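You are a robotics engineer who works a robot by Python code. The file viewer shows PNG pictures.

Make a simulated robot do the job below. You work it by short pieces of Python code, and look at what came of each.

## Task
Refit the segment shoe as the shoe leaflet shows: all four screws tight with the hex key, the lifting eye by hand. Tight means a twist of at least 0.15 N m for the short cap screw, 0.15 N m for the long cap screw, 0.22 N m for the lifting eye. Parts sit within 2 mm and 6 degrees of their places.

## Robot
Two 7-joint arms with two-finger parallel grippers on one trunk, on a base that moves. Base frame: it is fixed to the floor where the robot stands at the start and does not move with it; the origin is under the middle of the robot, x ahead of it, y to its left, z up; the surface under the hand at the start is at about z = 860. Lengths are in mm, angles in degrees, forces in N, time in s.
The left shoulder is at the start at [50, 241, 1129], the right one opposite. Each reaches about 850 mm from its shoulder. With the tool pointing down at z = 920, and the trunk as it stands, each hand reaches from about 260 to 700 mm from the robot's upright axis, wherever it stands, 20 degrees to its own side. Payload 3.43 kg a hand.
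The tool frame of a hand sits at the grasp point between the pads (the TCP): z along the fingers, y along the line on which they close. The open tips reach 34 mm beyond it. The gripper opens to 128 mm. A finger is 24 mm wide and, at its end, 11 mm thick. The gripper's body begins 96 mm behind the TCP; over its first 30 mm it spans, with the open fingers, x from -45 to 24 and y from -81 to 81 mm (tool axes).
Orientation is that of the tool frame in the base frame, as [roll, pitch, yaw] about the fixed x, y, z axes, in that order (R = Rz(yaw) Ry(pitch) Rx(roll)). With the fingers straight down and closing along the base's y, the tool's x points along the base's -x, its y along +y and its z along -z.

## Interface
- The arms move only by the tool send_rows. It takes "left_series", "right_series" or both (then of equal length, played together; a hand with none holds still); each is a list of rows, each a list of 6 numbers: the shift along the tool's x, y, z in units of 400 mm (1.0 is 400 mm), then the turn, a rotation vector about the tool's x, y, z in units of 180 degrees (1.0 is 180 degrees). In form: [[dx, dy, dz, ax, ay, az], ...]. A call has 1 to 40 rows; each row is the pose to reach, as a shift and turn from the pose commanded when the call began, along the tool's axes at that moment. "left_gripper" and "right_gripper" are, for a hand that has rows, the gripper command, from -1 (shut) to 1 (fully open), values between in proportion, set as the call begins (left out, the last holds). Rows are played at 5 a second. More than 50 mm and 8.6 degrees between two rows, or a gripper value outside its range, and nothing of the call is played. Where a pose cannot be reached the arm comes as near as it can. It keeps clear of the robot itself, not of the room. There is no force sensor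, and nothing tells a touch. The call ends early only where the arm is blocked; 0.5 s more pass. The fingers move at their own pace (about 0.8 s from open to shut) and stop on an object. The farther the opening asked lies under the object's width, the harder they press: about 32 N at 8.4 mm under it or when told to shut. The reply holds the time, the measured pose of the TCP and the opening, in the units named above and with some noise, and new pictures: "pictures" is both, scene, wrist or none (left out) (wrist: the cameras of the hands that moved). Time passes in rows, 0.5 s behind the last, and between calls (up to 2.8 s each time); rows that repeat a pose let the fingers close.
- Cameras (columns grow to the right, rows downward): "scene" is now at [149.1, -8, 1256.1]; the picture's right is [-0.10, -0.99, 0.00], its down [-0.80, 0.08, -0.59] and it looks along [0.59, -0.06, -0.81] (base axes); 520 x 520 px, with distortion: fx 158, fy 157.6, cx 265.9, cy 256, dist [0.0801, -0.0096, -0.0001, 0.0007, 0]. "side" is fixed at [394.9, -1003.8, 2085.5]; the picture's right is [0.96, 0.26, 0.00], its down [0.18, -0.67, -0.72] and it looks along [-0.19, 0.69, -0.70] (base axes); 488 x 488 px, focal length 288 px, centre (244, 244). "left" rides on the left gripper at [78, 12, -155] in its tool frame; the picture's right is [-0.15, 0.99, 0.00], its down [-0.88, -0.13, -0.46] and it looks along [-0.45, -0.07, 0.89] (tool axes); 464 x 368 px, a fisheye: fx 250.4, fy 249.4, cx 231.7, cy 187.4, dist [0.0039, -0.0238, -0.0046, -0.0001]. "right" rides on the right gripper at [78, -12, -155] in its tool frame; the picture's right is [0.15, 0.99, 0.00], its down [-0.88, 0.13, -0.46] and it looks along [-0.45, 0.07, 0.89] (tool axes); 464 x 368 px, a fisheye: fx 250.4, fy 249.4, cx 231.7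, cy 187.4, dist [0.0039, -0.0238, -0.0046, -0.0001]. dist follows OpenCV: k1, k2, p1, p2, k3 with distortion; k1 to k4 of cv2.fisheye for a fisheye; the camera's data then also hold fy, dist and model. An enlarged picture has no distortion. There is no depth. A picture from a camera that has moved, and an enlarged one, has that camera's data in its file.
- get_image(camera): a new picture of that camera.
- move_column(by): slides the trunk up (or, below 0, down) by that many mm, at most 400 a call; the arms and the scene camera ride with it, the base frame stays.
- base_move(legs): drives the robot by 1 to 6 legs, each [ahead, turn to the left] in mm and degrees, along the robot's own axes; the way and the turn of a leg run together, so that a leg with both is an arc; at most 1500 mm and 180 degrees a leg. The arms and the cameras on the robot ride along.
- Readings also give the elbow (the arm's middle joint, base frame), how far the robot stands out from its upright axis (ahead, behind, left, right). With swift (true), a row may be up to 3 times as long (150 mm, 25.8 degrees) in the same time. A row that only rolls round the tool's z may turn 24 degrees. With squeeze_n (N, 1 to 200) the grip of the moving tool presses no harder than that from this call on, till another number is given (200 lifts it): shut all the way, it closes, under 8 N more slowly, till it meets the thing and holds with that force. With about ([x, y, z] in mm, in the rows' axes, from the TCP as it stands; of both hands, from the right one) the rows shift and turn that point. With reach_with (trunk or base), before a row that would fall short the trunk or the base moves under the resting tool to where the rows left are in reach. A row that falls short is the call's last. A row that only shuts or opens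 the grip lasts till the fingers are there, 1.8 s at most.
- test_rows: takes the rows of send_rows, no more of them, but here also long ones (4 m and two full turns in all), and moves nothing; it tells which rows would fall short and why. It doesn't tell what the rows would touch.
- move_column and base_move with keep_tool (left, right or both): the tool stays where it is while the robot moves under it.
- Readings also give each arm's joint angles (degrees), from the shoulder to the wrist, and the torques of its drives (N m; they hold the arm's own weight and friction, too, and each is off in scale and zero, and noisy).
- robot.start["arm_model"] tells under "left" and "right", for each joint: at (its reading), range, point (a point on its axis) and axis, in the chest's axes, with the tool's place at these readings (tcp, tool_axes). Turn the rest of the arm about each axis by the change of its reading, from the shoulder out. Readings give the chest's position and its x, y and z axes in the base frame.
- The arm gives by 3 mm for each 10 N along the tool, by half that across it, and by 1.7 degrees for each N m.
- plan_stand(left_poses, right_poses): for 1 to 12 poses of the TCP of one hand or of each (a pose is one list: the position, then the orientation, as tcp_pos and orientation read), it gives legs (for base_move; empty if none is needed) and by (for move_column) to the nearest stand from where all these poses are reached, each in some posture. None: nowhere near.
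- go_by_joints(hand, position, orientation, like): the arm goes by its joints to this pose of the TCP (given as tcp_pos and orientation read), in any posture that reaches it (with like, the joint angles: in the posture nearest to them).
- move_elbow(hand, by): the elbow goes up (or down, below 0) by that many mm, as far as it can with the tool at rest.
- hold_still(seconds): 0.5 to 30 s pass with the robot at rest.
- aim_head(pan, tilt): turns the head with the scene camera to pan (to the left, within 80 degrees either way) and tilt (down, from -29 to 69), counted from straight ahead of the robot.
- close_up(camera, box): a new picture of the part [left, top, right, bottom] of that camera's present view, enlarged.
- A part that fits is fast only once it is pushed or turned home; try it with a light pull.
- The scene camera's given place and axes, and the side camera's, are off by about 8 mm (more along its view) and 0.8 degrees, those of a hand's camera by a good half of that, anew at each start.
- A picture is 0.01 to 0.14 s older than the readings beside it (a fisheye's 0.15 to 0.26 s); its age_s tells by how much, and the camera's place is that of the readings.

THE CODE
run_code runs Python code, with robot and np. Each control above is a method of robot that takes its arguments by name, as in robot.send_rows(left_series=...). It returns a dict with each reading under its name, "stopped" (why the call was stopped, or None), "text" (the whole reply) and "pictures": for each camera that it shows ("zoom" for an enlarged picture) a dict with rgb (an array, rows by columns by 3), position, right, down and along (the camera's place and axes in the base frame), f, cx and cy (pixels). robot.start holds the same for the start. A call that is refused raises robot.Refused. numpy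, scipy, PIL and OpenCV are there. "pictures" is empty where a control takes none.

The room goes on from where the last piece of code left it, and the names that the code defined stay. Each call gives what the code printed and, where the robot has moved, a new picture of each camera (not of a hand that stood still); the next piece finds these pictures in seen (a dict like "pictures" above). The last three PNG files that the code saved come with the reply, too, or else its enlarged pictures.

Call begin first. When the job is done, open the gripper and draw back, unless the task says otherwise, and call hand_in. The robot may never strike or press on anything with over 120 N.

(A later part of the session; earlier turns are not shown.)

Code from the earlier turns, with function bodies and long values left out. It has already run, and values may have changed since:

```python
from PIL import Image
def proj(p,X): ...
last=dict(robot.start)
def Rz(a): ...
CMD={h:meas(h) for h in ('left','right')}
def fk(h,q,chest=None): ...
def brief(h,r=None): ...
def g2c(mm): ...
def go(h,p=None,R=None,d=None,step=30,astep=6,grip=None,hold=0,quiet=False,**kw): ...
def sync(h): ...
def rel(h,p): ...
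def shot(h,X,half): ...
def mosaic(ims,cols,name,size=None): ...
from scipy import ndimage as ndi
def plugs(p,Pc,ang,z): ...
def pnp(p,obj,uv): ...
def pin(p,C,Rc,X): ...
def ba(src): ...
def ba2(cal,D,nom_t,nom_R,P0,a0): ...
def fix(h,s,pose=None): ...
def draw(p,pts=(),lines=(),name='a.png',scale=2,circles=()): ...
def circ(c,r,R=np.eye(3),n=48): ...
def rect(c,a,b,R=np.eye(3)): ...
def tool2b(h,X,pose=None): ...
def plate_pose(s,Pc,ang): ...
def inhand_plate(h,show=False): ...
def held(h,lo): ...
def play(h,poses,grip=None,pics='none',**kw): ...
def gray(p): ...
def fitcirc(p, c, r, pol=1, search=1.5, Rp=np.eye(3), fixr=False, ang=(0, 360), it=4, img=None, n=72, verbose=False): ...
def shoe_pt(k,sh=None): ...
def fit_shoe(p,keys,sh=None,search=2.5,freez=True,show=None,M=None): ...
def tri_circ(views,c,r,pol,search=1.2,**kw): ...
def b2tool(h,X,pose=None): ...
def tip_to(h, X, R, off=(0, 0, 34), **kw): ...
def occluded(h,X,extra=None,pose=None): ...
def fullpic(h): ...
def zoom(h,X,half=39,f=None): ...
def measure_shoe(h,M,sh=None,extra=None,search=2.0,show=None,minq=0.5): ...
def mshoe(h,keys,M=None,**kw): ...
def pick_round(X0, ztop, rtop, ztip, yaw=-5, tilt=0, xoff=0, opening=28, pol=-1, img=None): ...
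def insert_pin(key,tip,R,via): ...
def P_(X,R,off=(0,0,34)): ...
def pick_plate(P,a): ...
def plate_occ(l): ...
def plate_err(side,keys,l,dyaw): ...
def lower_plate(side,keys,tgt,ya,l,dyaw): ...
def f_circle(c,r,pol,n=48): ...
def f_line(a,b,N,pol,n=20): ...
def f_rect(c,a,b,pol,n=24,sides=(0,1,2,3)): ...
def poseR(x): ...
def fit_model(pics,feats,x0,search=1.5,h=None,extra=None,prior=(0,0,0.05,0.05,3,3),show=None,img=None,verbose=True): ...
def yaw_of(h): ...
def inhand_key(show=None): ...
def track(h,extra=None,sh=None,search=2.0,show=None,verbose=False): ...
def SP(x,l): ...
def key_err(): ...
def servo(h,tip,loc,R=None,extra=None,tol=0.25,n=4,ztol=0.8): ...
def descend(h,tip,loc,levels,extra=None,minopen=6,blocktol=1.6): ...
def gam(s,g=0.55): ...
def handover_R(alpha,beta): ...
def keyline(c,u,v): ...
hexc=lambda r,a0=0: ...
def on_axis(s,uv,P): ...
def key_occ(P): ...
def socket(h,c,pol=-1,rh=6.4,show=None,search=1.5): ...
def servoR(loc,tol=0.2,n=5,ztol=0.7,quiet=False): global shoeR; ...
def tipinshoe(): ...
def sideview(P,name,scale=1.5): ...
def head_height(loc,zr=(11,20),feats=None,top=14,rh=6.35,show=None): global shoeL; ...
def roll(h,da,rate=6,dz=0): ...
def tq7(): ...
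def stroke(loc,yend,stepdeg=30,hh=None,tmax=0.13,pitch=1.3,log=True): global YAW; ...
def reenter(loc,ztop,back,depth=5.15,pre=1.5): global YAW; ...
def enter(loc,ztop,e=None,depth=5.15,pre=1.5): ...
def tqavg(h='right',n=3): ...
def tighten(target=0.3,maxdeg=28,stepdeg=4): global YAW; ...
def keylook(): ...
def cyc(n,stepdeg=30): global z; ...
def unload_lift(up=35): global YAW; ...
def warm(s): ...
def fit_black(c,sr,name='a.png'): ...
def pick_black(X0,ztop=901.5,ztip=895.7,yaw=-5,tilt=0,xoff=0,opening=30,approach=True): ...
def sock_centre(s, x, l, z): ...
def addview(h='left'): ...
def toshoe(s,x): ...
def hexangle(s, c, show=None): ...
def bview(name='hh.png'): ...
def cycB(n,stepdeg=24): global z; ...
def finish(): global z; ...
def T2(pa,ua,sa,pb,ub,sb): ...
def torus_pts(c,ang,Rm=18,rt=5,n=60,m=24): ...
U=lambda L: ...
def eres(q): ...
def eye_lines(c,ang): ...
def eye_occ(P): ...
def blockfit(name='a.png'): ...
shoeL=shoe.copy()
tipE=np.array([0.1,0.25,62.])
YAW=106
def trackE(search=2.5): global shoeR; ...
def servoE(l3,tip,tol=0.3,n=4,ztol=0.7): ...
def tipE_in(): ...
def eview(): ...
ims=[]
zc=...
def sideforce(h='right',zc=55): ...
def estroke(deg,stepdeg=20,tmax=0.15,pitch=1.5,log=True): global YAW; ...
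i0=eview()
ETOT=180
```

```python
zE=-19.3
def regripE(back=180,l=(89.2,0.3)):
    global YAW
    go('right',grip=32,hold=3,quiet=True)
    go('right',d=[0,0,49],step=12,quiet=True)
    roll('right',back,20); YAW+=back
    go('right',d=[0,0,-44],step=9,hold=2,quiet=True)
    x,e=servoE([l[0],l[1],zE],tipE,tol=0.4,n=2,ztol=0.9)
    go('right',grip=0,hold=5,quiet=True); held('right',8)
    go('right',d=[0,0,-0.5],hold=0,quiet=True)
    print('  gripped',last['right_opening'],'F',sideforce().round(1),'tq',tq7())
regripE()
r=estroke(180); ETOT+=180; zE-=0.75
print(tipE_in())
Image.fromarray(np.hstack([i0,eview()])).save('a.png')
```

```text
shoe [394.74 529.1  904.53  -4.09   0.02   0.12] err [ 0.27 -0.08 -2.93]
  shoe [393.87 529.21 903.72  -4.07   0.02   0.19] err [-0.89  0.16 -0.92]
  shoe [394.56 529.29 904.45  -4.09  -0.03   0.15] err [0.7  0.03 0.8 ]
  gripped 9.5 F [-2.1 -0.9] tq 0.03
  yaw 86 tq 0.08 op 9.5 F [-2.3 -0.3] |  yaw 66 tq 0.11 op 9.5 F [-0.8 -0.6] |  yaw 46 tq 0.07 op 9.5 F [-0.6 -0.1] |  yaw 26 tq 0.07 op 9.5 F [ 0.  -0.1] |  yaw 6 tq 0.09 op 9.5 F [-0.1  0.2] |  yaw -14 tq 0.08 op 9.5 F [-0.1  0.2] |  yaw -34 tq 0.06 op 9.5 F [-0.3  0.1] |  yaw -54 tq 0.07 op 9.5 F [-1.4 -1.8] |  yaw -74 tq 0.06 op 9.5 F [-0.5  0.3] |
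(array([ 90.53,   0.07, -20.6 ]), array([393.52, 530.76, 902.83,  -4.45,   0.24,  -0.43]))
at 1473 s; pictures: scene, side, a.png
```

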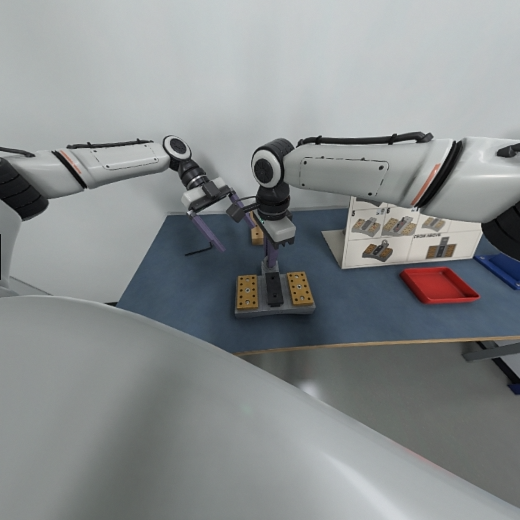

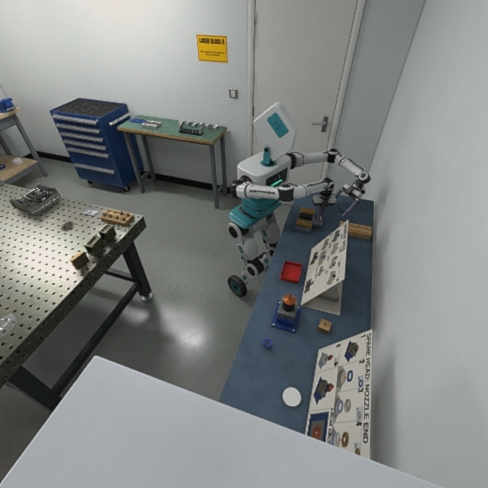

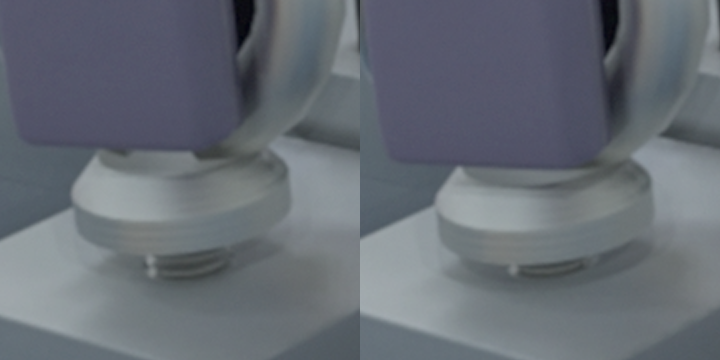

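```python
ims=[]
for k in range(4):
    regripE(l=(89.4,0.3))
    y0=YAW; r=estroke(180,20,tmax=0.16); ETOT+=y0-YAW; zE-=1.5*(y0-YAW)/360
    ims.append(eview()); Image.fromarray(np.hstack(ims)).save('a.png')
    if not r: break
print(ETOT,zE,tipE_in())
```

```text
shoe [393.55 529.42 903.45  -3.98  -0.11   0.35] err [-0.88 -0.09 -5.02]
  shoe [393.86 529.6  902.88  -4.    -0.13   0.42] err [ 0.29  0.16 -0.66]
  gripped 9.6 F [-2.3 -0.7] tq 0.0
  yaw 86 tq 0.07 op 9.6 F [-2.2 -0.6] |  yaw 66 tq 0.08 op 9.6 F [-2. -1.] |  yaw 46 tq 0.07 op 9.6 F [-0.1 -0.6] |  yaw 26 tq 0.08 op 9.6 F [-0.1 -0.2] |  yaw 6 tq 0.09 op 9.6 F [-0.6 -0.4] |  yaw -14 tq 0.08 op 9.6 F [-0.5 -0.3] |  yaw -34 tq 0.09 op 9.6 F [-0.1  0.1] |  yaw -54 tq 0.06 op 9.6 F [0.5 1.8] |  yaw -74 tq 0.07 op 9.6 F [-0.5 -0.2] |
  shoe [394.42 529.22 905.37  -3.81   0.01   0.13] err [ 0.19 -0.14 -2.24]
  shoe [394.56 529.19 904.3   -3.85   0.07   0.18] err [ 0.12 -0.08 -1.15]
  shoe [394.83 530.22 904.5   -3.84   0.01   0.16] err [ 0.32  1.   -0.11]
  gripped 9.5 F [0.6 1.1] tq 0.01
  yaw 86 tq 0.07 op 9.5 F [0.5 1.6] |  yaw 66 tq 0.07 op 9.5 F [0.7 1.8] |  yaw 46 tq 0.06 op 9.5 F [0.9 1.8] |  yaw 26 tq -0.01 op 9.5 F [1.7 0.6] |  yaw 6 tq 0.11 op 9.5 F [2.  0.4] |  yaw -14 tq 0.05 op 9.5 F [2.  0.7] |  yaw -34 tq 0.07 op 9.5 F [1.9 0.3] |  yaw -54 tq 0.10 op 9.5 F [ 1.7 -1.2] |  yaw -74 tq 0.06 op 9.5 F [-0.5 -2.1] |
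  shoe [393.86 529.59 904.55  -3.93   0.02  -0.01] err [ 0.19  0.44 -4.29]
  shoe [393.73 528.94 903.84  -3.95  -0.03   0.13] err [-0.19 -0.69 -0.93]
  shoe [393.76 529.41 904.11  -3.94  -0.09   0.12] err [-0.02  0.25  0.02]
  gripped 9.6 F [-0.2 -0. ] tq 0.03
  yaw 86 tq 0.07 op 9.6 F [1.1 1.8] |  yaw 66 tq -0.01 op 9.6 F [0.6 2.1] |  yaw 46 tq 0.07 op 9.6 F [0.2 0.2] |  yaw 26 tq 0.09 op 9.6 F [-0.2 -0.8] |  yaw 6 tq 0.07 op 9.6 F [-0.3 -0.2] |  yaw -14 tq 0.10 op 9.6 F [-0.5 -1.4] |  yaw -34 tq 0.10 op 9.6 F [-1.5 -2.3] |  yaw -54 tq 0.11 op 9.6 F [-1.  -2.1] |  yaw -74 tq 0.08 op 9.6 F [-1.1 -2.1] |
  shoe [395.06 528.44 905.54  -3.9    0.13   0.41] err [ 1.07 -0.64 -3.54]
  shoe [394.09 528.62 904.83  -3.93   0.12   0.48] err [-1.    0.13 -0.8 ]
  shoe [394.47 528.62 905.5   -3.92   0.22   0.53] err [0.36 0.06 0.58]
  gripped 9.8 F [-1.1 -1.6] tq -0.06
  yaw 86 tq 0.09 op 9.8 F [-0.7 -2.5] |  yaw 66 tq 0.07 op 9.8 F [-0.2 -0.8] |  yaw 46 tq 0.07 op 9.8 F [-0.2 -0.8] |  yaw 26 tq 0.05 op 9.8 F [ 0.  -0.7] |  yaw 6 tq 0.07 op 9.8 F [-0.1 -0.6] |  yaw -14 tq 0.06 op 9.8 F [-0.5 -1.2] |  yaw -34 tq 0.09 op 9.8 F [-0.7 -1.9] |  yaw -54 tq 0.07 op 9.8 F [-0.4 -0.9] |  yaw -74 tq 0.09 op 9.8 F [ 0.3 -0.4] |
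1080 -23.05 (array([ 89.47,  -2.08, -25.32]), array([396.32, 530.58, 911.64,  -3.68,   1.9 ,   3.6 ]))
at 1555 s; pictures: scene, side, a.png
```

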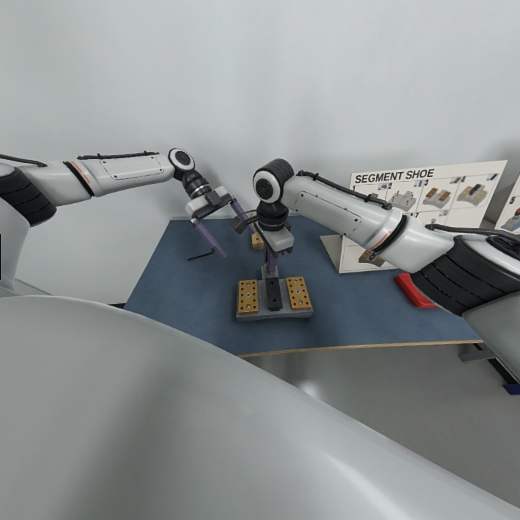

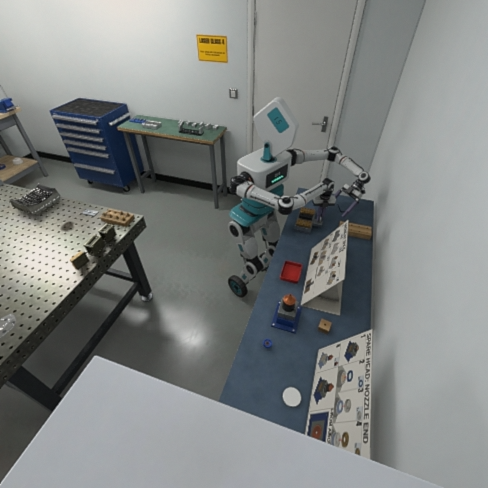

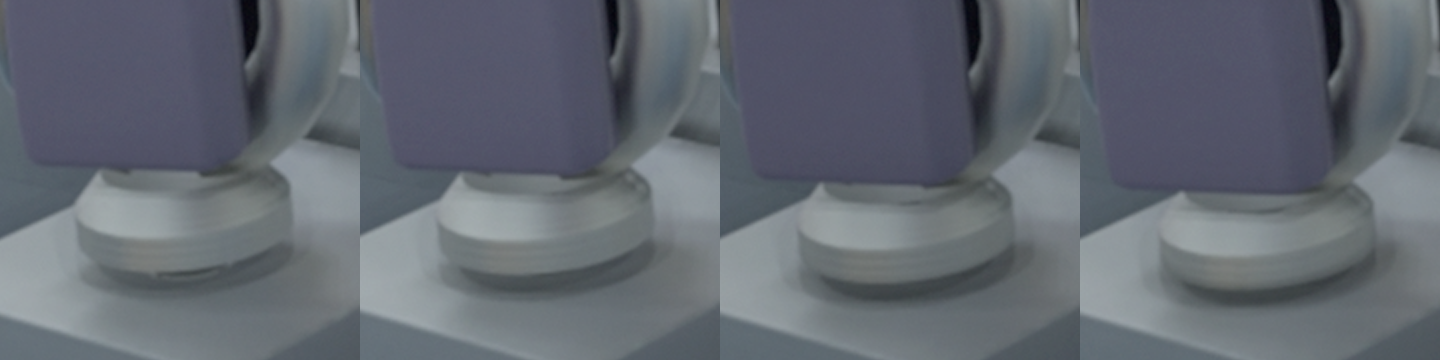

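```python
brief('right'); brief('left'); print(last['right_elbow'],last['chest position'],last['trunk travel left (down, up)'])
x=track('right',eye_occ,sh=np.array([394.3,529,904,-3.9]),search=3,verbose=True,show='b.png'); print(x)
sideview(shoe_pt([90,0,0],shoeL),'a.png',2)
Image.fromarray(fullpic('right')['rgb']).resize((928,736)).save('c.png')
```

```text
right t 1554.8 pos [485.  523.4 942.4] ori [180.   -0.1 106.1] open 9.8 | meas-cmd [ 1.52 -0.13 -0.13] [0.1  0.03 0.1 ] 
   q [ 83.1 -11.6 -79.2  69.2  79.3 -98.9 123. ] tq [12.06 -1.52  6.27  0.67 -0.15 -0.04  0.09] stopped None
left t 1554.8 pos [591.  623.8 963.2] ori [179.9  45.1  44.9] open 128.2 | meas-cmd [-1.  -1.2  1.2] [-0.12  0.02 -0.03] 
   q [ 89.2  61.2 -95.7  78.9 136.2 -83.5 -92.6] tq [13.08  0.84  6.01 -0.11  1.03 -0.1  -0.11] stopped None
[276.7, 312.1, 1133.5] [54.9, 623.7, 1167.1] [-339.0, 62.0]
fit [393.41 532.8  904.38  -6.08  -0.72  -0.02] n 299 med 0.064 | per feat -0.23(5) -0.15(7) -0.37(6) -0.22(8) -0.38(2) -0.12(9) - -0.13(10) - -0.08(12) 0.06(24) 0.05(24) 0.07(24) 0.04(24) 0.05(24) 0.05(24) 0.04(24) 0.05(24) 0.04(24) 0.05(24)
[393.41 532.8  904.38  -6.08  -0.72  -0.02]
at 1555 s; pictures: b.png, a.png, c.png
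```

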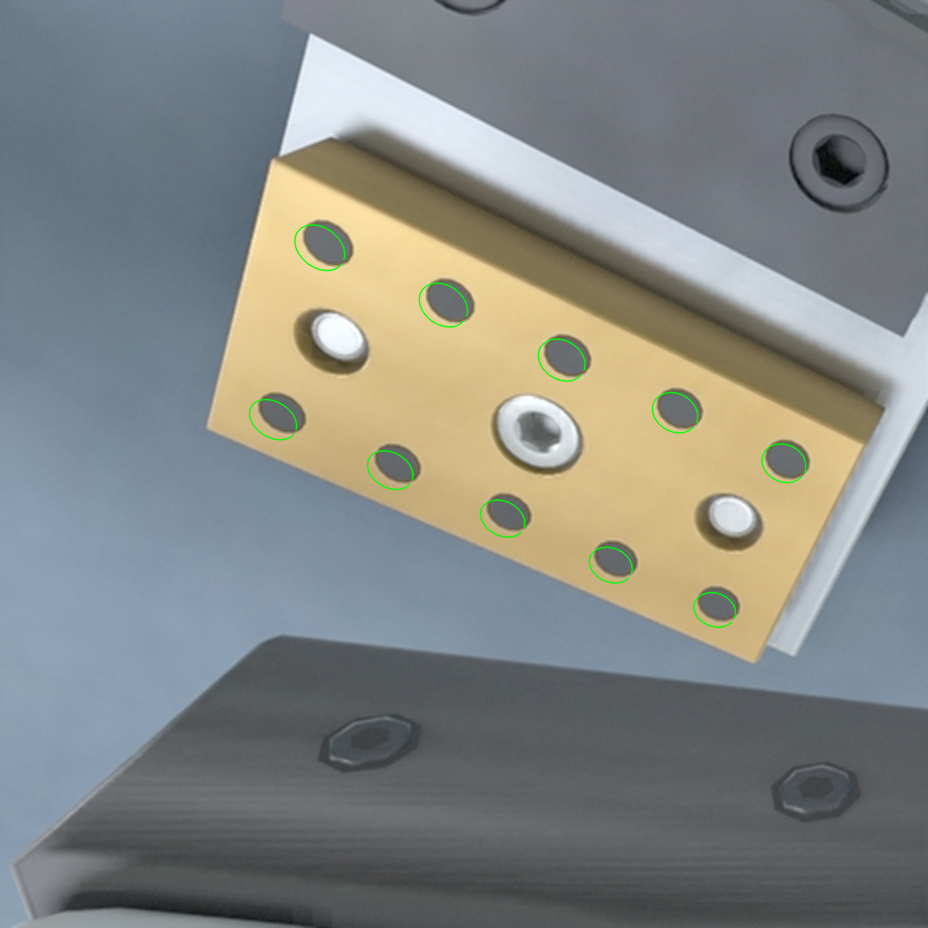

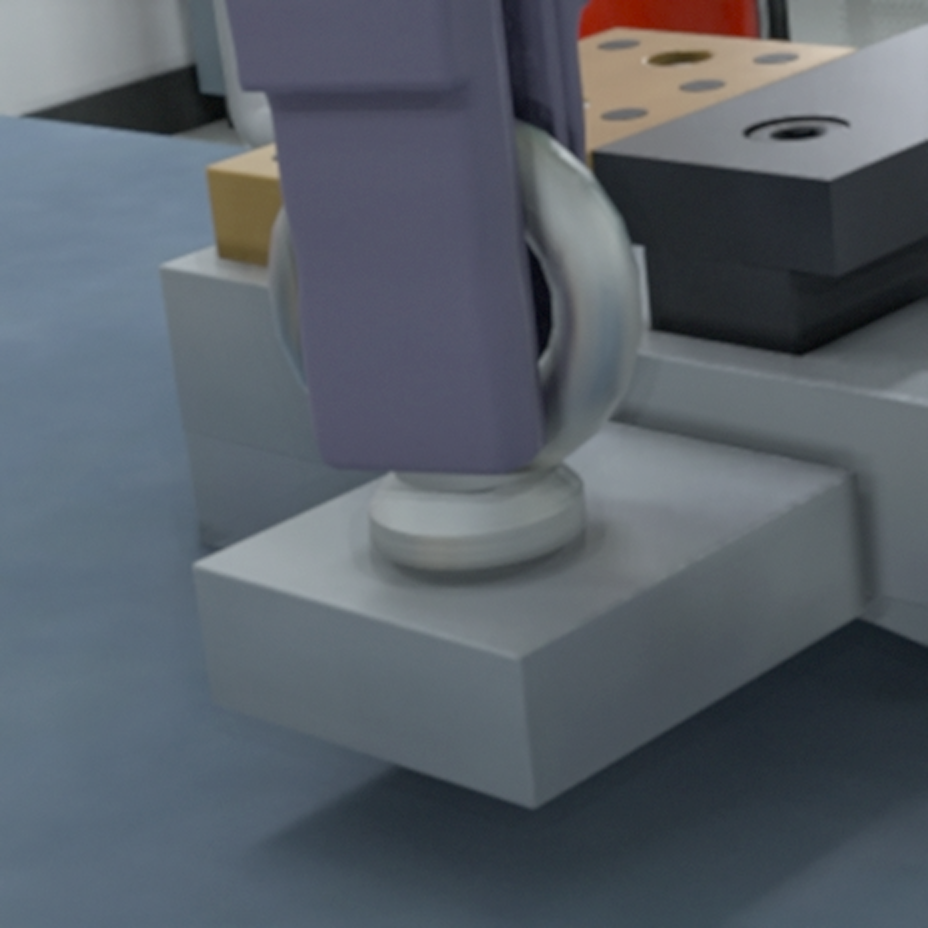

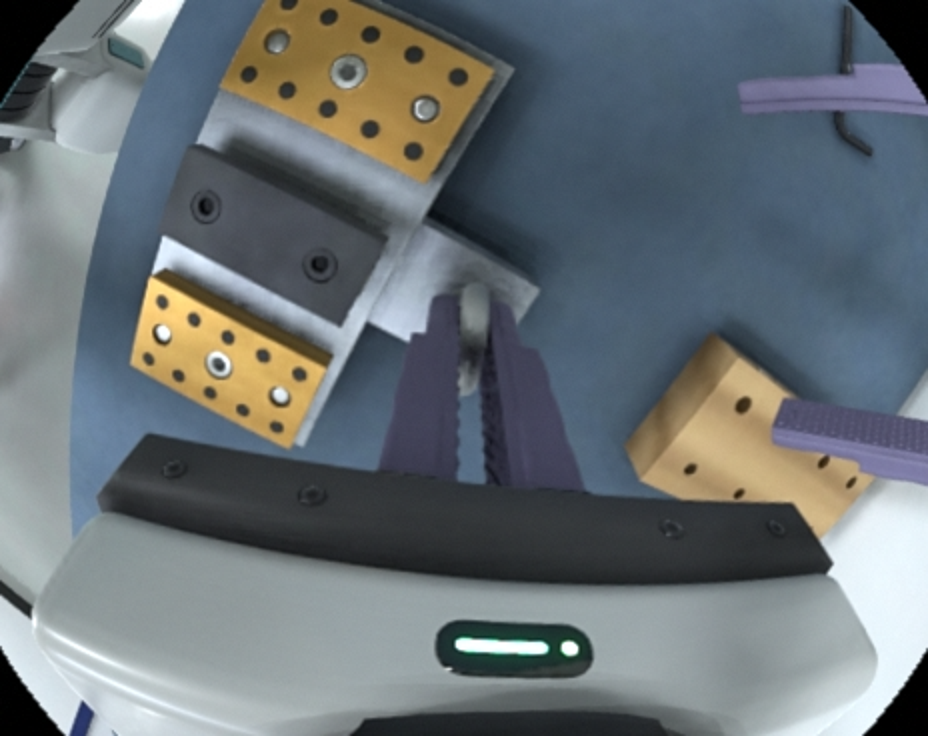

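```python
shoeR=np.array([394.3,529,904.3,-3.9]); ims=[]
regripE(l=(89.4,0.3))
y0=YAW; r=estroke(180,20,tmax=0.16); ETOT+=y0-YAW; zE-=1.5*(y0-YAW)/360; ims.append(eview())
if r:
    regripE(l=(89.4,0.3))
    y0=YAW; r=estroke(120,15,tmax=0.16); ETOT+=y0-YAW; zE-=1.5*(y0-YAW)/360; ims.append(eview())
    if r:
        regripE(l=(89.8,-0.3)); ims.append(eview())
Image.fromarray(np.hstack(ims)).save('a.png'); print(ETOT,YAW,zE); brief('right'); print(last['right_elbow'])
```

```text
shoe [394.87 530.29 904.23  -4.1   -0.23   0.12] err [ 0.74  0.74 -4.51]
  shoe [394.35 530.   904.    -4.05  -0.28   0.13] err [-0.52 -0.24 -0.24]
  shoe [395.06 529.55 905.06  -4.14  -0.27   0.24] err [ 0.5  -0.66  0.82]
  gripped 9.6 F [-0.5 -0.3] tq -0.04
  yaw 86 tq 0.05 op 9.6 F [ 2.2 -0.4] |  yaw 66 tq 0.09 op 9.6 F [0.  0.2] |  yaw 46 tq 0.08 op 9.6 F [-1.2 -1.6] |  yaw 26 tq 0.09 op 9.6 F [ 0.2 -0.5] |  yaw 6 tq 0.08 op 9.6 F [-0.6 -0.5] |  yaw -14 tq 0.06 op 9.6 F [0.1 1. ] |  yaw -34 tq 0.08 op 9.6 F [0.6 1.6] |  yaw -54 tq 0.09 op 9.6 F [-0.3  0.2] |  yaw -74 tq 0.10 op 9.6 F [-0.3  0.3] |
  shoe [393.93 530.15 904.77  -3.91   0.21   0.03] err [-0.25  0.46 -3.7 ]
  shoe [394.58 529.79 904.64  -3.96   0.16   0.14] err [ 0.6  -0.47 -0.29]
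  shoe [394.91 529.42 904.11  -3.91   0.1    0.16] err [ 0.51 -0.46 -0.64]
  gripped 9.8 F [ 0.7 -0.3] tq 0.01
  yaw 91 tq 0.08 op 9.8 F [-0.4 -0.7] |  yaw 76 tq 0.10 op 9.8 F [ 0.3 -0.5] |  yaw 61 tq 0.10 op 9.8 F [-0.1 -1. ] |  yaw 46 tq 0.11 op 9.8 F [0.5 0.6] |  yaw 31 tq 0.10 op 9.8 F [0.7 1. ] |  yaw 16 tq 0.07 op 9.8 F [0.2 1. ] |  yaw 1 tq 0.10 op 9.8 F [-0.5 -0.9] |  yaw -14 tq 0.04 op 9.8 F [0.5 1.8] |
  shoe [398.84 531.71 906.72  -5.83   0.27  -0.26] err [ 4.46 -1.61 -1.91]
  shoe [400.82 532.76 910.43  -5.22   0.27  -0.3 ] err [2.09 2.01 3.78]
  shoe [402.13 532.3  908.26  -7.21   0.1    0.74] err [ 0.52 -3.63 -3.77]
  gripped 9.4 F [1.7 3.6] tq 0.04
1380 166 -24.3
right t 1602.7 pos [491.  521.5 948. ] ori [179.8   0.  -14.1] open 9.4 | meas-cmd [ 0.69 -3.18 -0.06] [-0.19  0.05 -0.1 ] 
   q [  85.4  -12.6  -78.8   66.8   80.8  -99.6 -117.9] tq [11.56 -3.32  6.33  1.31  0.33  1.1   0.04] stopped None
[278.0, 314.1, 1138.9]
at 1603 s; pictures: scene, right, side, a.png
```

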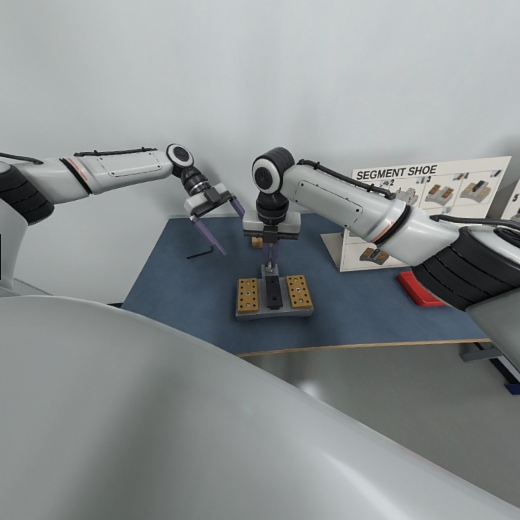

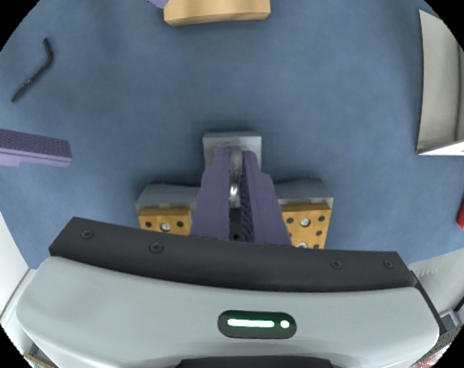

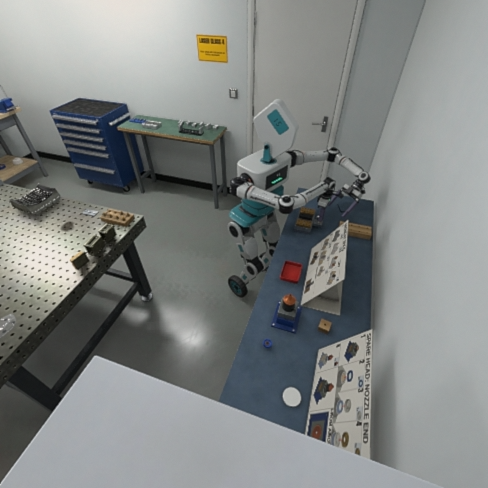

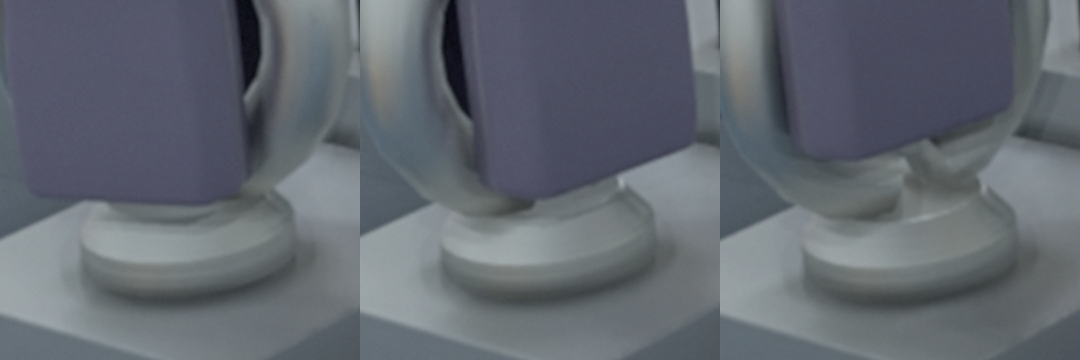

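```python
go('right',grip=32,hold=3,quiet=True)
go('right',[484.0,523.4,942.0],step=3,hold=3)
shoeR=np.array([394.3,529.3,904.3,-3.95])
s=zoom('right',tool2b('right',[0,0,30]),45)
c0=tool2b('right',[0.2,-0.4,20])
draw(gam(s,0.8),lines=eye_lines(c0,166),name='a.png',scale=2)
sideview(shoe_pt([90,0,0],shoeL),'b.png',1.5)
```

```text
right t 1605.4 pos [485.5 522.  939.1] ori [179.9   0.  -14. ] open 31.6 | meas-cmd [ 1.5 -1.4 -2.9] [-0.1   0.02 -0.  ] 
   q [  84.4  -11.7  -79.3   68.9   80.4  -99.  -116.8] tq [12.6  -1.95  5.87  0.4   0.   -0.02 -0.03] stopped None
at 1605 s; pictures: scene, right, side, a.png, b.png
```

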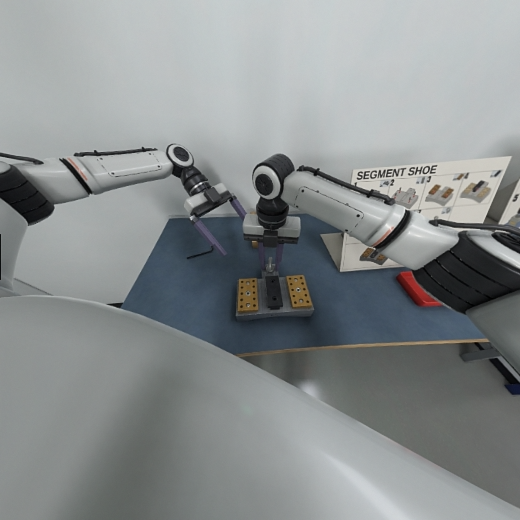

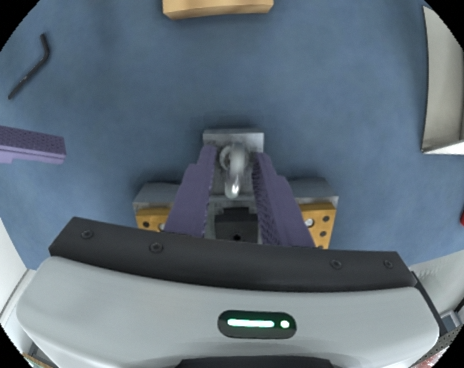

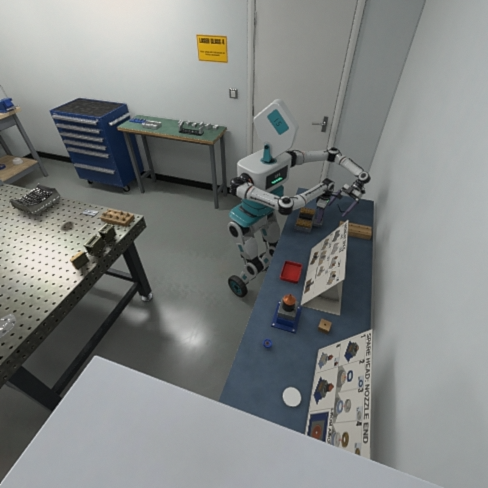

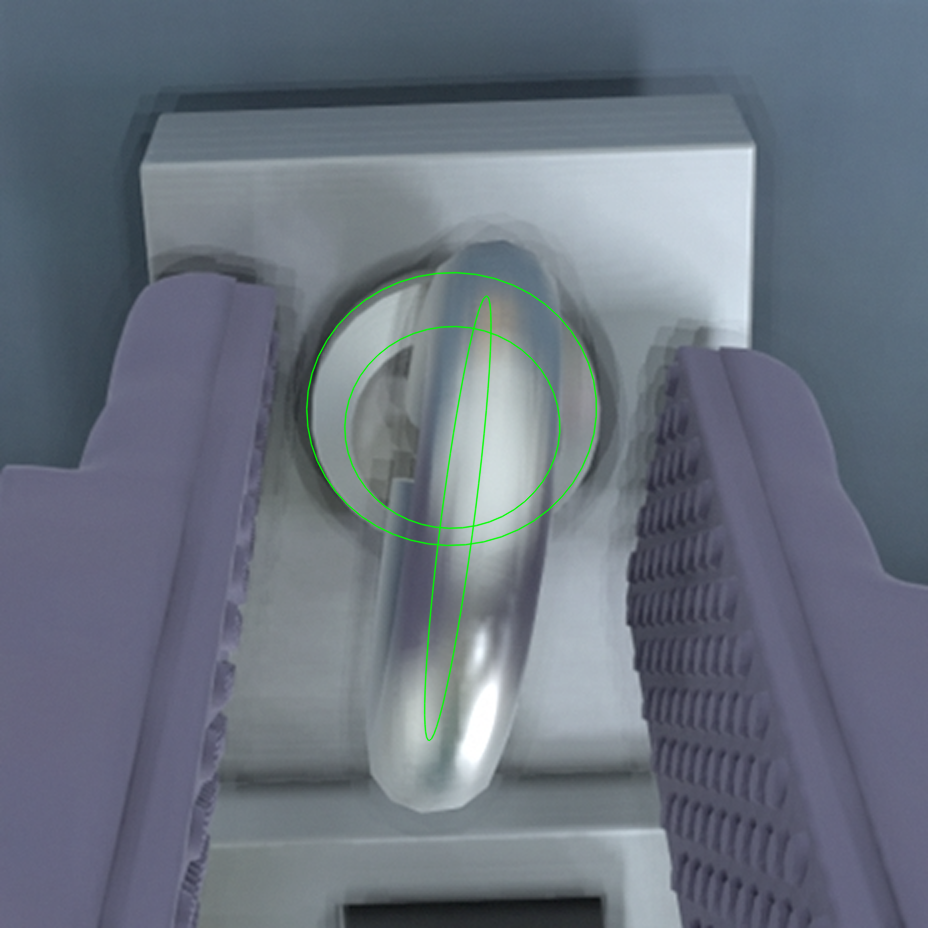

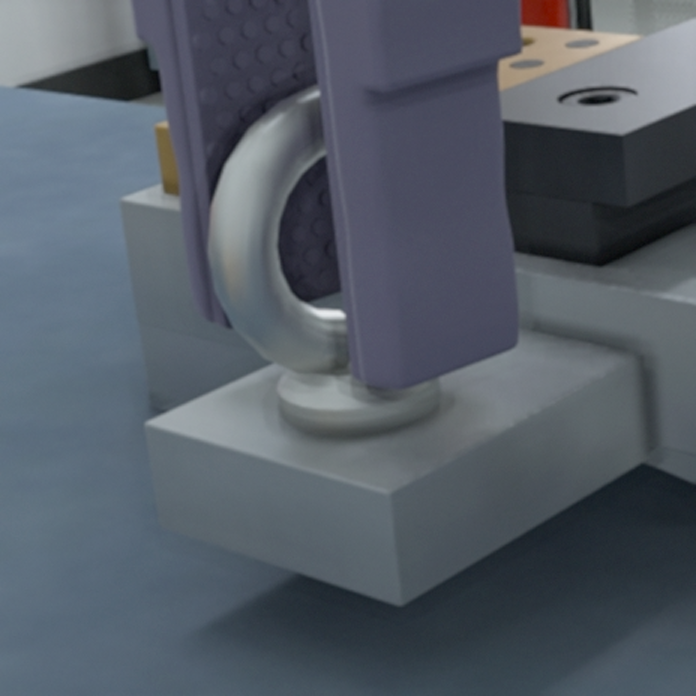

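```python
go('right',d=[0,0,1.2],hold=1,quiet=True)
go('right',grip=0,hold=5); held('right',8); print(sideforce())
def etight(maxdeg,stepdeg,target):
    global ETOT,zE
    for k in range(int(maxdeg/stepdeg)):
        estroke(stepdeg,stepdeg,tmax=9,log=False); ETOT+=stepdeg
        t0=tq7(); t=(2*tqavg(n=2)+t0)/3
        print('yaw %.0f total %.0f tq %.2f (first %.2f) open %.1f F'%(YAW,ETOT,t,t0,last['right_opening']),sideforce().round(1),end='')
        if t>=target or last['right_opening']>11.5: break
    print(); return t
t=etight(60,6,0.30)
sideview(shoe_pt([90,0,0],shoeL),'b.png',1.5)
```

```text
right t 1607.9 pos [483.6 522.6 941.3] ori [179.9   0.  -14. ] open 9.8 | meas-cmd [-0.4 -0.8 -1.9] [-0.1   0.02 -0.  ] 
   q [  84.5  -11.7  -79.2   68.9   80.5  -99.1 -116.8] tq [12.23 -1.39  5.7   0.59 -0.06 -0.06  0.01] stopped None
[ 0.02 -0.29]

yaw 160 total 1386 tq 0.04 (first 0.07) open 9.8 F [2.2 0. ]
yaw 154 total 1392 tq 0.02 (first 0.03) open 9.8 F [ 0.5 -0.1]
yaw 148 total 1398 tq 0.04 (first 0.11) open 9.8 F [ 1. -0.]
yaw 142 total 1404 tq 0.04 (first 0.09) open 9.8 F [ 1.2 -0.1]
yaw 136 total 1410 tq 0.06 (first 0.08) open 9.8 F [ 0.8 -0.1]
yaw 130 total 1416 tq 0.14 (first 0.15) open 9.8 F [-0.  -2.3]
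yaw 124 total 1422 tq 0.21 (first 0.25) open 9.8 F [ 1.  -0.4]
yaw 118 total 1428 tq 0.28 (first 0.23) open 9.8 F [ 0.9 -0.2]
yaw 112 total 1434 tq 0.39 (first 0.44) open 9.8 F [ 0.9 -0.3]
at 1619 s; pictures: scene, right, side, b.png
```

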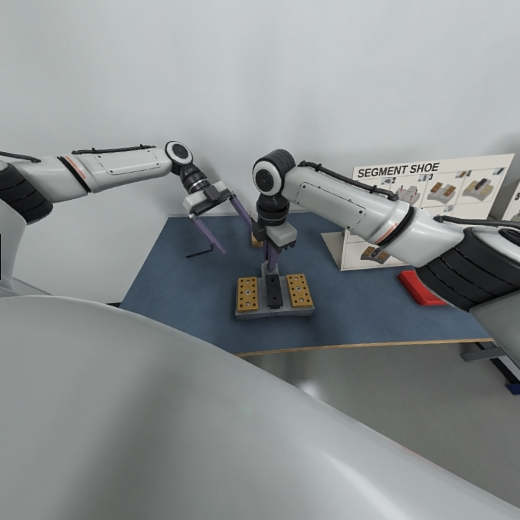

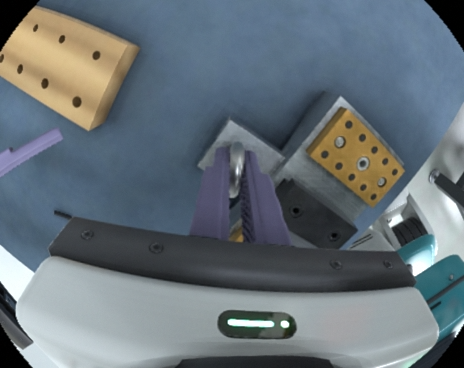

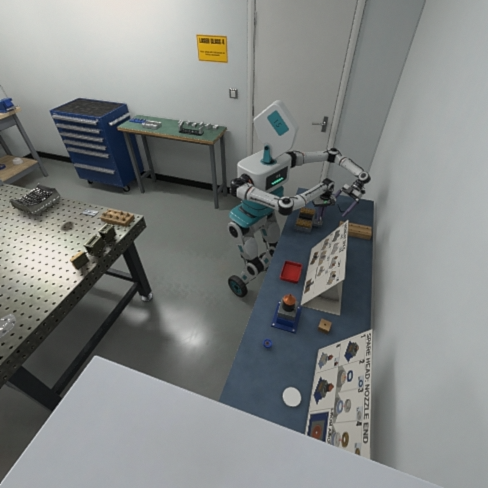

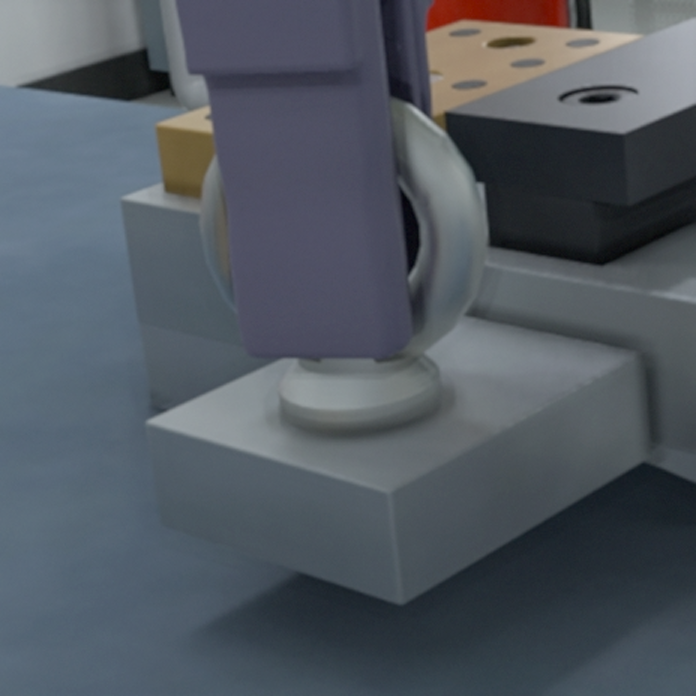

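```python
roll('right',2,2); YAW+=2; print(tqavg(n=2))
go('right',grip=34,hold=4,quiet=True)
go('right',d=[0,0,20],step=6,hold=3,quiet=True)
x=trackE(3); x=trackE(); print(x)
def ring_angle(x,a0,name='a.png'):
    c=SP(x,[90,0,18.1]); s=zoom('right',c,42); g=ndi.gaussian_filter(gray(s),1.0); gy,gx=np.gradient(g); G=np.hypot(gx,gy)
    o=np.array(s['position'])
    def outline(c,ang):
        C=torus_pts(c,ang,17.5,n=73)[:-1]; Tn=np.roll(C,-1,0)-np.roll(C,1,0); V=C-o; N=np.cross(Tn,V); N/=np.linalg.norm(N,axis=1)[:,None]
        return C,N
    best=[]
    for ang in np.arange(a0-8,a0+8.1,0.5):
        for dx in np.arange(-0.6,0.61,0.3):
            cc=c+dx*np.array([-np.sin(np.radians(ang)),np.cos(np.radians(ang)),0]); C,N=outline(cc,ang)
            Pq=np.vstack([C+4.9*N,C-4.9*N]); keep=[]
            v=Pq-o; v/=np.linalg.norm(v,axis=1)[:,None]
            dmin=np.linalg.norm(np.cross((C-o)[None,:,:],v[:,None,:]),axis=2).min(1); Pq=Pq[dmin>4.75]
            uv=proj(s,Pq); best.append((np.minimum(ndi.map_coordinates(G,[uv[:,1],uv[:,0]],order=1),6).mean(),ang,dx,Pq))
    b=max(best,key=lambda t:t[0]); print('ring angle %.1f dx %.1f score %.2f; against shoe long axis %.1f'%(b[1],b[2],b[0],(b[1]-x[3]-90+90)%180-90))
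    draw(gam(s,0.8),pts=b[3][::2],name=name,scale=2); return b[1]
aR=ring_angle(x,114)
```

```text
-0.395
[394.08 529.32 904.74  -3.96  -0.01   0.19]
ring angle 112.5 dx 0.0 score 4.49; against shoe long axis 26.5
at 1623 s; pictures: scene, right, side, a.png
```

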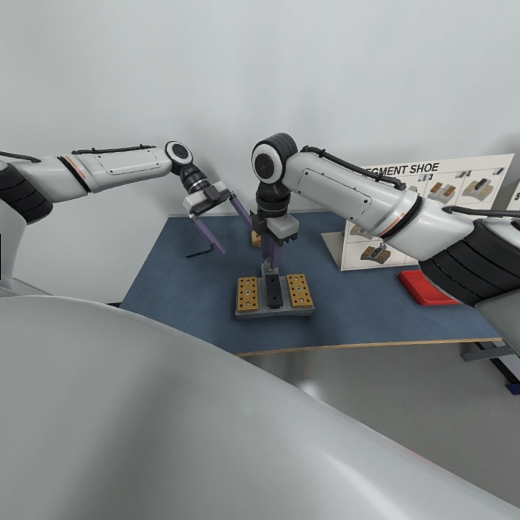

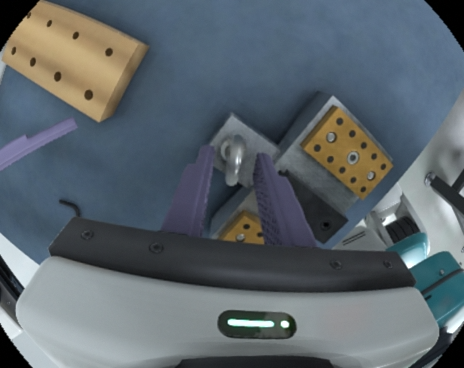

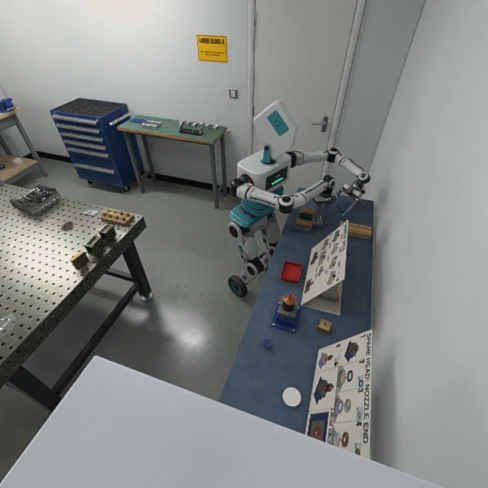

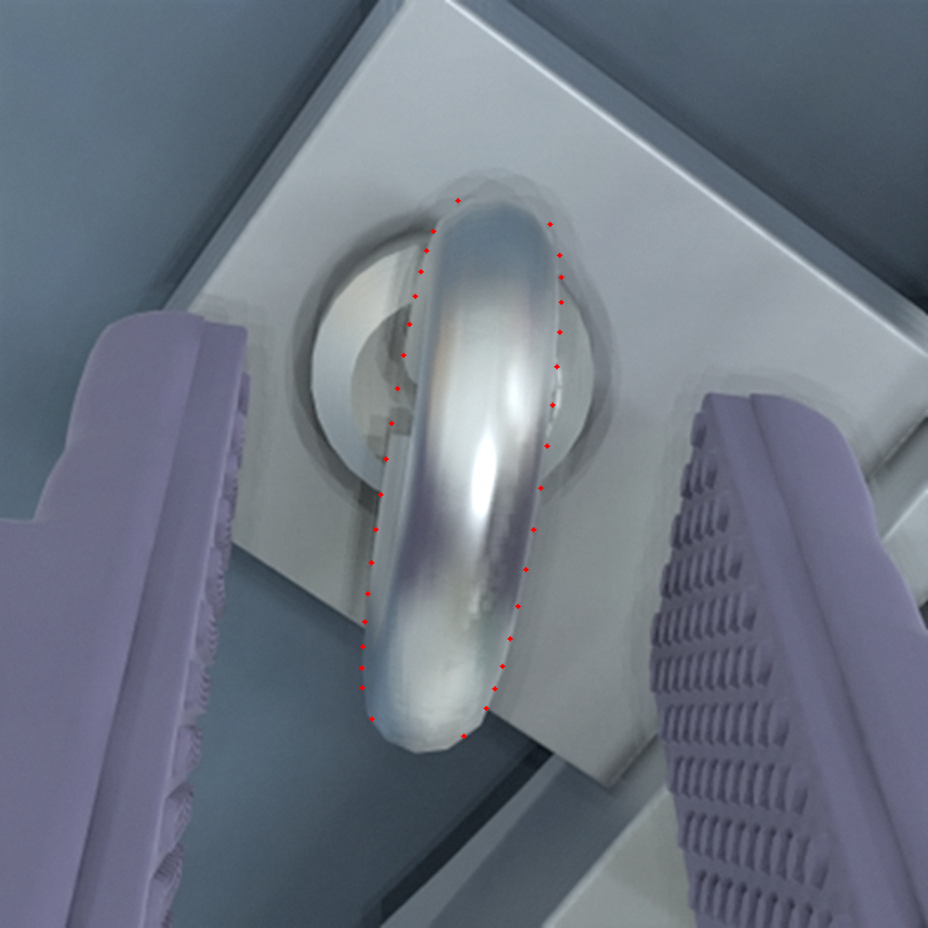

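```python
AX=np.array([394.2,529.3,904.4,-3.96])
def regripE(back,l):
    global YAW,shoeR
    go('right',grip=32,hold=3,quiet=True)
    P=CMD['right'][0]; zg=904.0+zE+62
    go('right',[P[0],P[1],zg+49],step=12,quiet=True)
    roll('right',back,20); YAW+=back
    go('right',[484.0,523.4,zg+4],step=9,hold=3,quiet=True)
    for k in range(3):
        shoeR=AX.copy(); x=trackE(); e=SP(x,[l[0],l[1],zE])-tool2b('right',tipE)
        if np.abs(x[:3]-AX[:3]).max()>2.5 or abs(x[3]-AX[3])>1.2:
            print('  fit rejected',x); go('right',[484.0,523.4,zg+0.5],step=3,hold=2,quiet=True); break
        if (np.abs(e[:2]).max()<0.5 and abs(e[2])<0.9) or k==2: break
        go('right',d=e*0.85,step=4,hold=2,quiet=True)
    go('right',grip=0,hold=5,quiet=True); held('right',8)
    print('  gripped',last['right_opening'],'err',e.round(1),'F',sideforce().round(1),'tq',tq7())
def eturn(deg,stepdeg=20,tmax=0.2,pitch=1.5,log=True):
    # deg>0: clockwise
    global YAW,ETOT,zE
    done=0; sg=np.sign(deg); T=[]
    while done<abs(deg)-0.1:
        da=min(stepdeg,abs(deg)-done); F=sideforce(); d=-0.12*F*(np.linalg.norm(F)>2.0); n=np.linalg.norm(d); d=d*min(1,0.6/max(n,1e-6))
        P,R=CMD['right']; m=int(np.ceil(da/6))
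        play('right',[(P+np.r_[d,-sg*pitch*da/360]*k/m,Rz(-sg*da*k/m)@R) for k in range(1,m+1)])
        YAW-=sg*da; done+=da; ETOT+=sg*da; zE-=sg*pitch*da/360; held('right',6); t=tq7(); T.append(t)
        if abs(t)>tmax or last['right_opening']>11: print('  tq',T,'<- resistance at yaw',YAW); return False
    if log: print('  yaw %.1f total %.0f tq'%(YAW,ETOT),T,'F',sideforce().round(1))
    return True
zE=-24.3; ETOT=1433.5
regripE(-67.5-YAW,(90.5,0.2))
r=eturn(-36,6,tmax=0.55)
if r: r=eturn(-144)
print(tipE_in()); Image.fromarray(eview()).save('a.png')
```

```text
gripped 9.8 err [-0.6  0.6  0.1] F [0.1 0.1] tq 0.11
  yaw -31.5 total 1398 tq [-0.34, -0.25, -0.14, -0.09, -0.07, -0.11] F [-0.1  0.1]
  yaw 112.5 total 1254 tq [-0.08, -0.08, -0.08, -0.08, -0.07, -0.09, -0.1, -0.07] F [ 0.3 -0.4]
(array([ 72.97,  -1.72, -46.13]), array([408.58, 530.98, 922.55,  -5.39,   1.94,  -3.35]))
at 1644 s; pictures: scene, right, side, a.png
```

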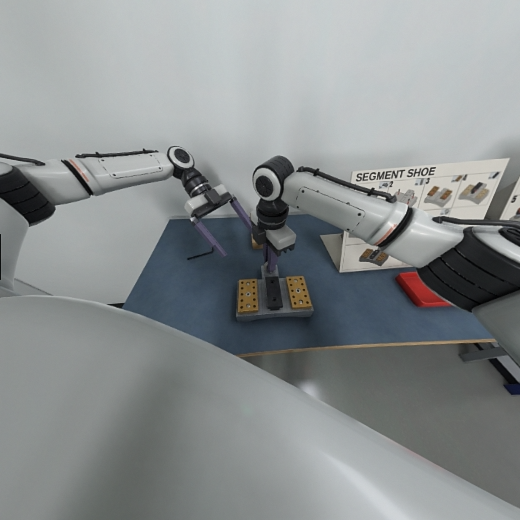

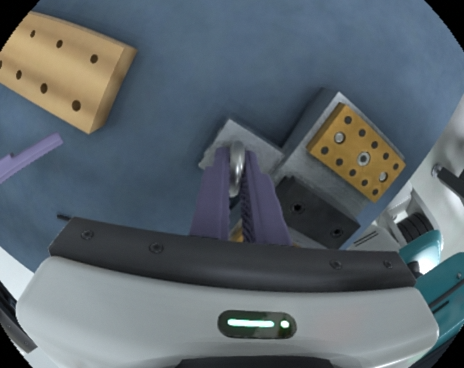

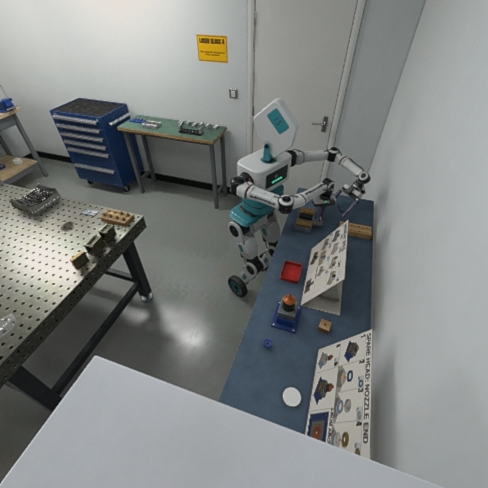

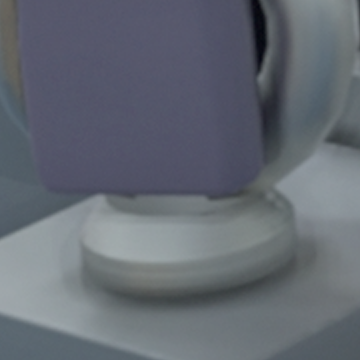

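```python
ims=[]
for k in range(4):
    regripE(-180,(90.5,0.2))
    r=eturn(-180,30); ims.append(eview())
    if not r: break
Image.fromarray(np.hstack(ims)).save('a.png'); print(ETOT,zE,last['right_elbow'])
```

```text
gripped 9.9 err [ 0.7 -0.7 -0. ] F [-1.  -0.3] tq -0.03
  yaw 112.5 total 1074 tq [-0.08, -0.08, -0.08, -0.08, -0.1, -0.07] F [-0.5  3.5]
  gripped 9.8 err [-0.5  0.1  0.2] F [-0.3  0. ] tq 0.0
  yaw 112.5 total 894 tq [-0.07, -0.05, -0.1, -0.04, -0.1, -0.07] F [ 0.2 -0.1]
  gripped 9.5 err [0.2 0.  0.1] F [-1.2 -0.6] tq 0.03
  yaw 112.5 total 714 tq [-0.06, -0.07, -0.1, -0.07, -0.09, -0.08] F [-0.2 -0.1]
  gripped 9.4 err [ 0.4 -0.2  0.6] F [-1.3 -0.6] tq 0.0
  yaw 112.5 total 534 tq [0.06, -0.07, -0.1, -0.08, -0.07, -0.01] F [-1.2  1.3]
533.5 -20.55000000000002 [275.0, 306.1, 1154.7]
at 1717 s; pictures: scene, side, a.png
```

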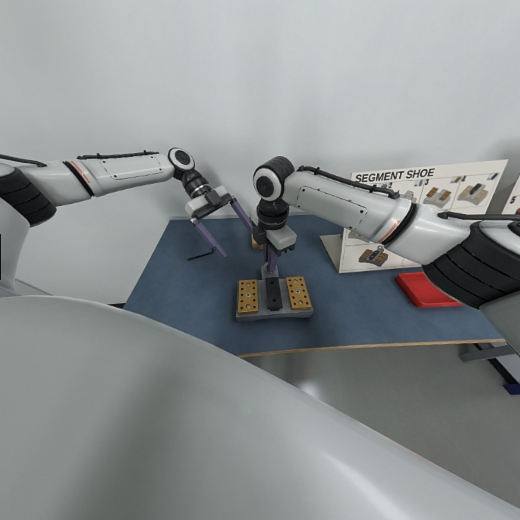

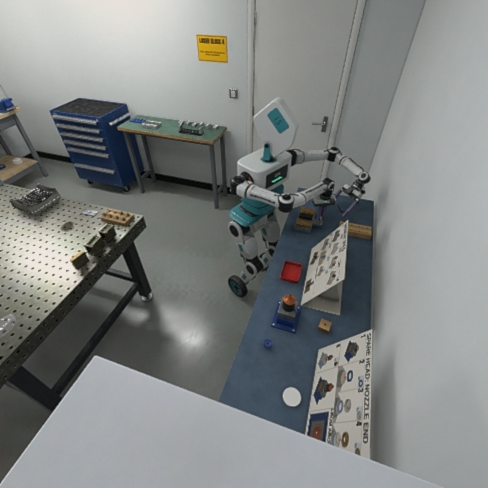

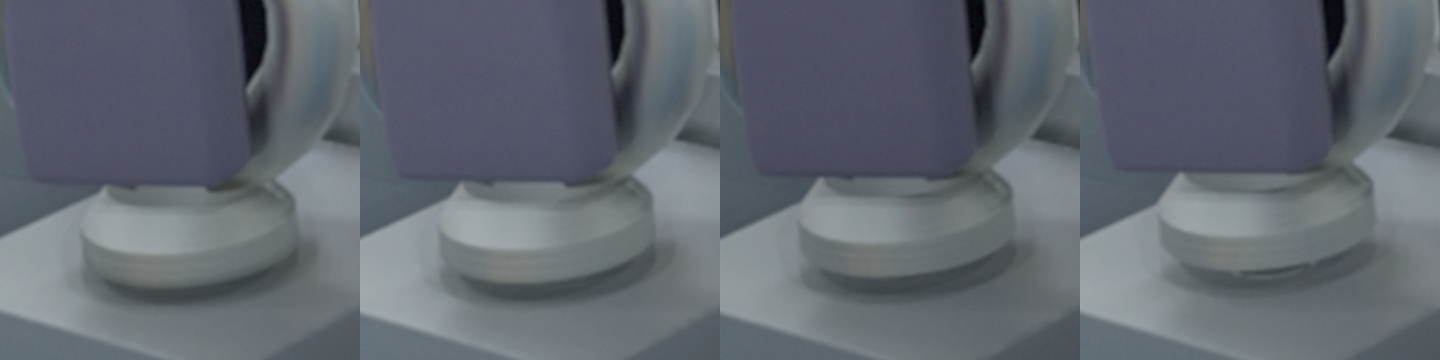

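```python
ims=[]
for k in range(3):
    regripE(-180,(90.5,0.2))
    r=eturn(-180,30); ims.append(eview())
    if not r: break
if r:
    r=eturn(-36,12)
    go('right',hold=2); ims.append(eview())
    go('right',d=[0,0,2],step=1,hold=2); ims.append(eview())
Image.fromarray(np.hstack(ims)).save('a.png'); print(ETOT,zE,YAW)
```

```text
gripped 9.7 err [-0.3  0.7  0.7] F [-0.4  0. ] tq 0.01
  yaw 112.5 total 354 tq [-0.1, -0.06, -0.06, -0.11, -0.06, -0.06] F [1.6 0.5]
  gripped 9.7 err [0.6 0.1 0. ] F [-2.  -0.9] tq 0.0
  yaw 112.5 total 174 tq [0.07, -0.09, -0.08, -0.06, -0.08, -0.06] F [-2.3 -0.7]
  gripped 9.5 err [-0.1  0.3 -0.8] F [-0.1 -0.2] tq 0.01
  yaw 112.5 total -6 tq [-0.08, -0.04, 0.0, -0.08, -0.07, -0.05] F [ 0.2 -0.2]
  yaw 148.5 total -42 tq [-0.08, -0.03, -0.06] F [ 0.1 -0.2]
right t 1775.8 pos [485.  522.1 945.8] ori [-179.9    0.2  -31.6] open 9.5 | meas-cmd [ 1.11 -1.55 -2.79] [ 0.19  0.12 -0.1 ] 
   q [ 90.3 -11.  -87.5  68.8  89.5 -92.4 -98.8] tq [11.2  -0.46  5.   -0.28 -0.1  -0.02  0.02] stopped None
right t 1776.7 pos [485.  521.9 946.3] ori [-179.9    0.2  -31.7] open 9.5 | meas-cmd [ 1.11 -1.75 -4.29] [ 0.19  0.12 -0.2 ] 
   q [ 90.4 -11.  -87.4  68.8  89.5 -92.6 -98.7] tq [13.13 -1.03  6.39 -0.38 -0.05 -0.01  0.03] stopped None
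-42.5 -18.150000000000016 148.5
at 1777 s; pictures: scene, right, side, a.png
```

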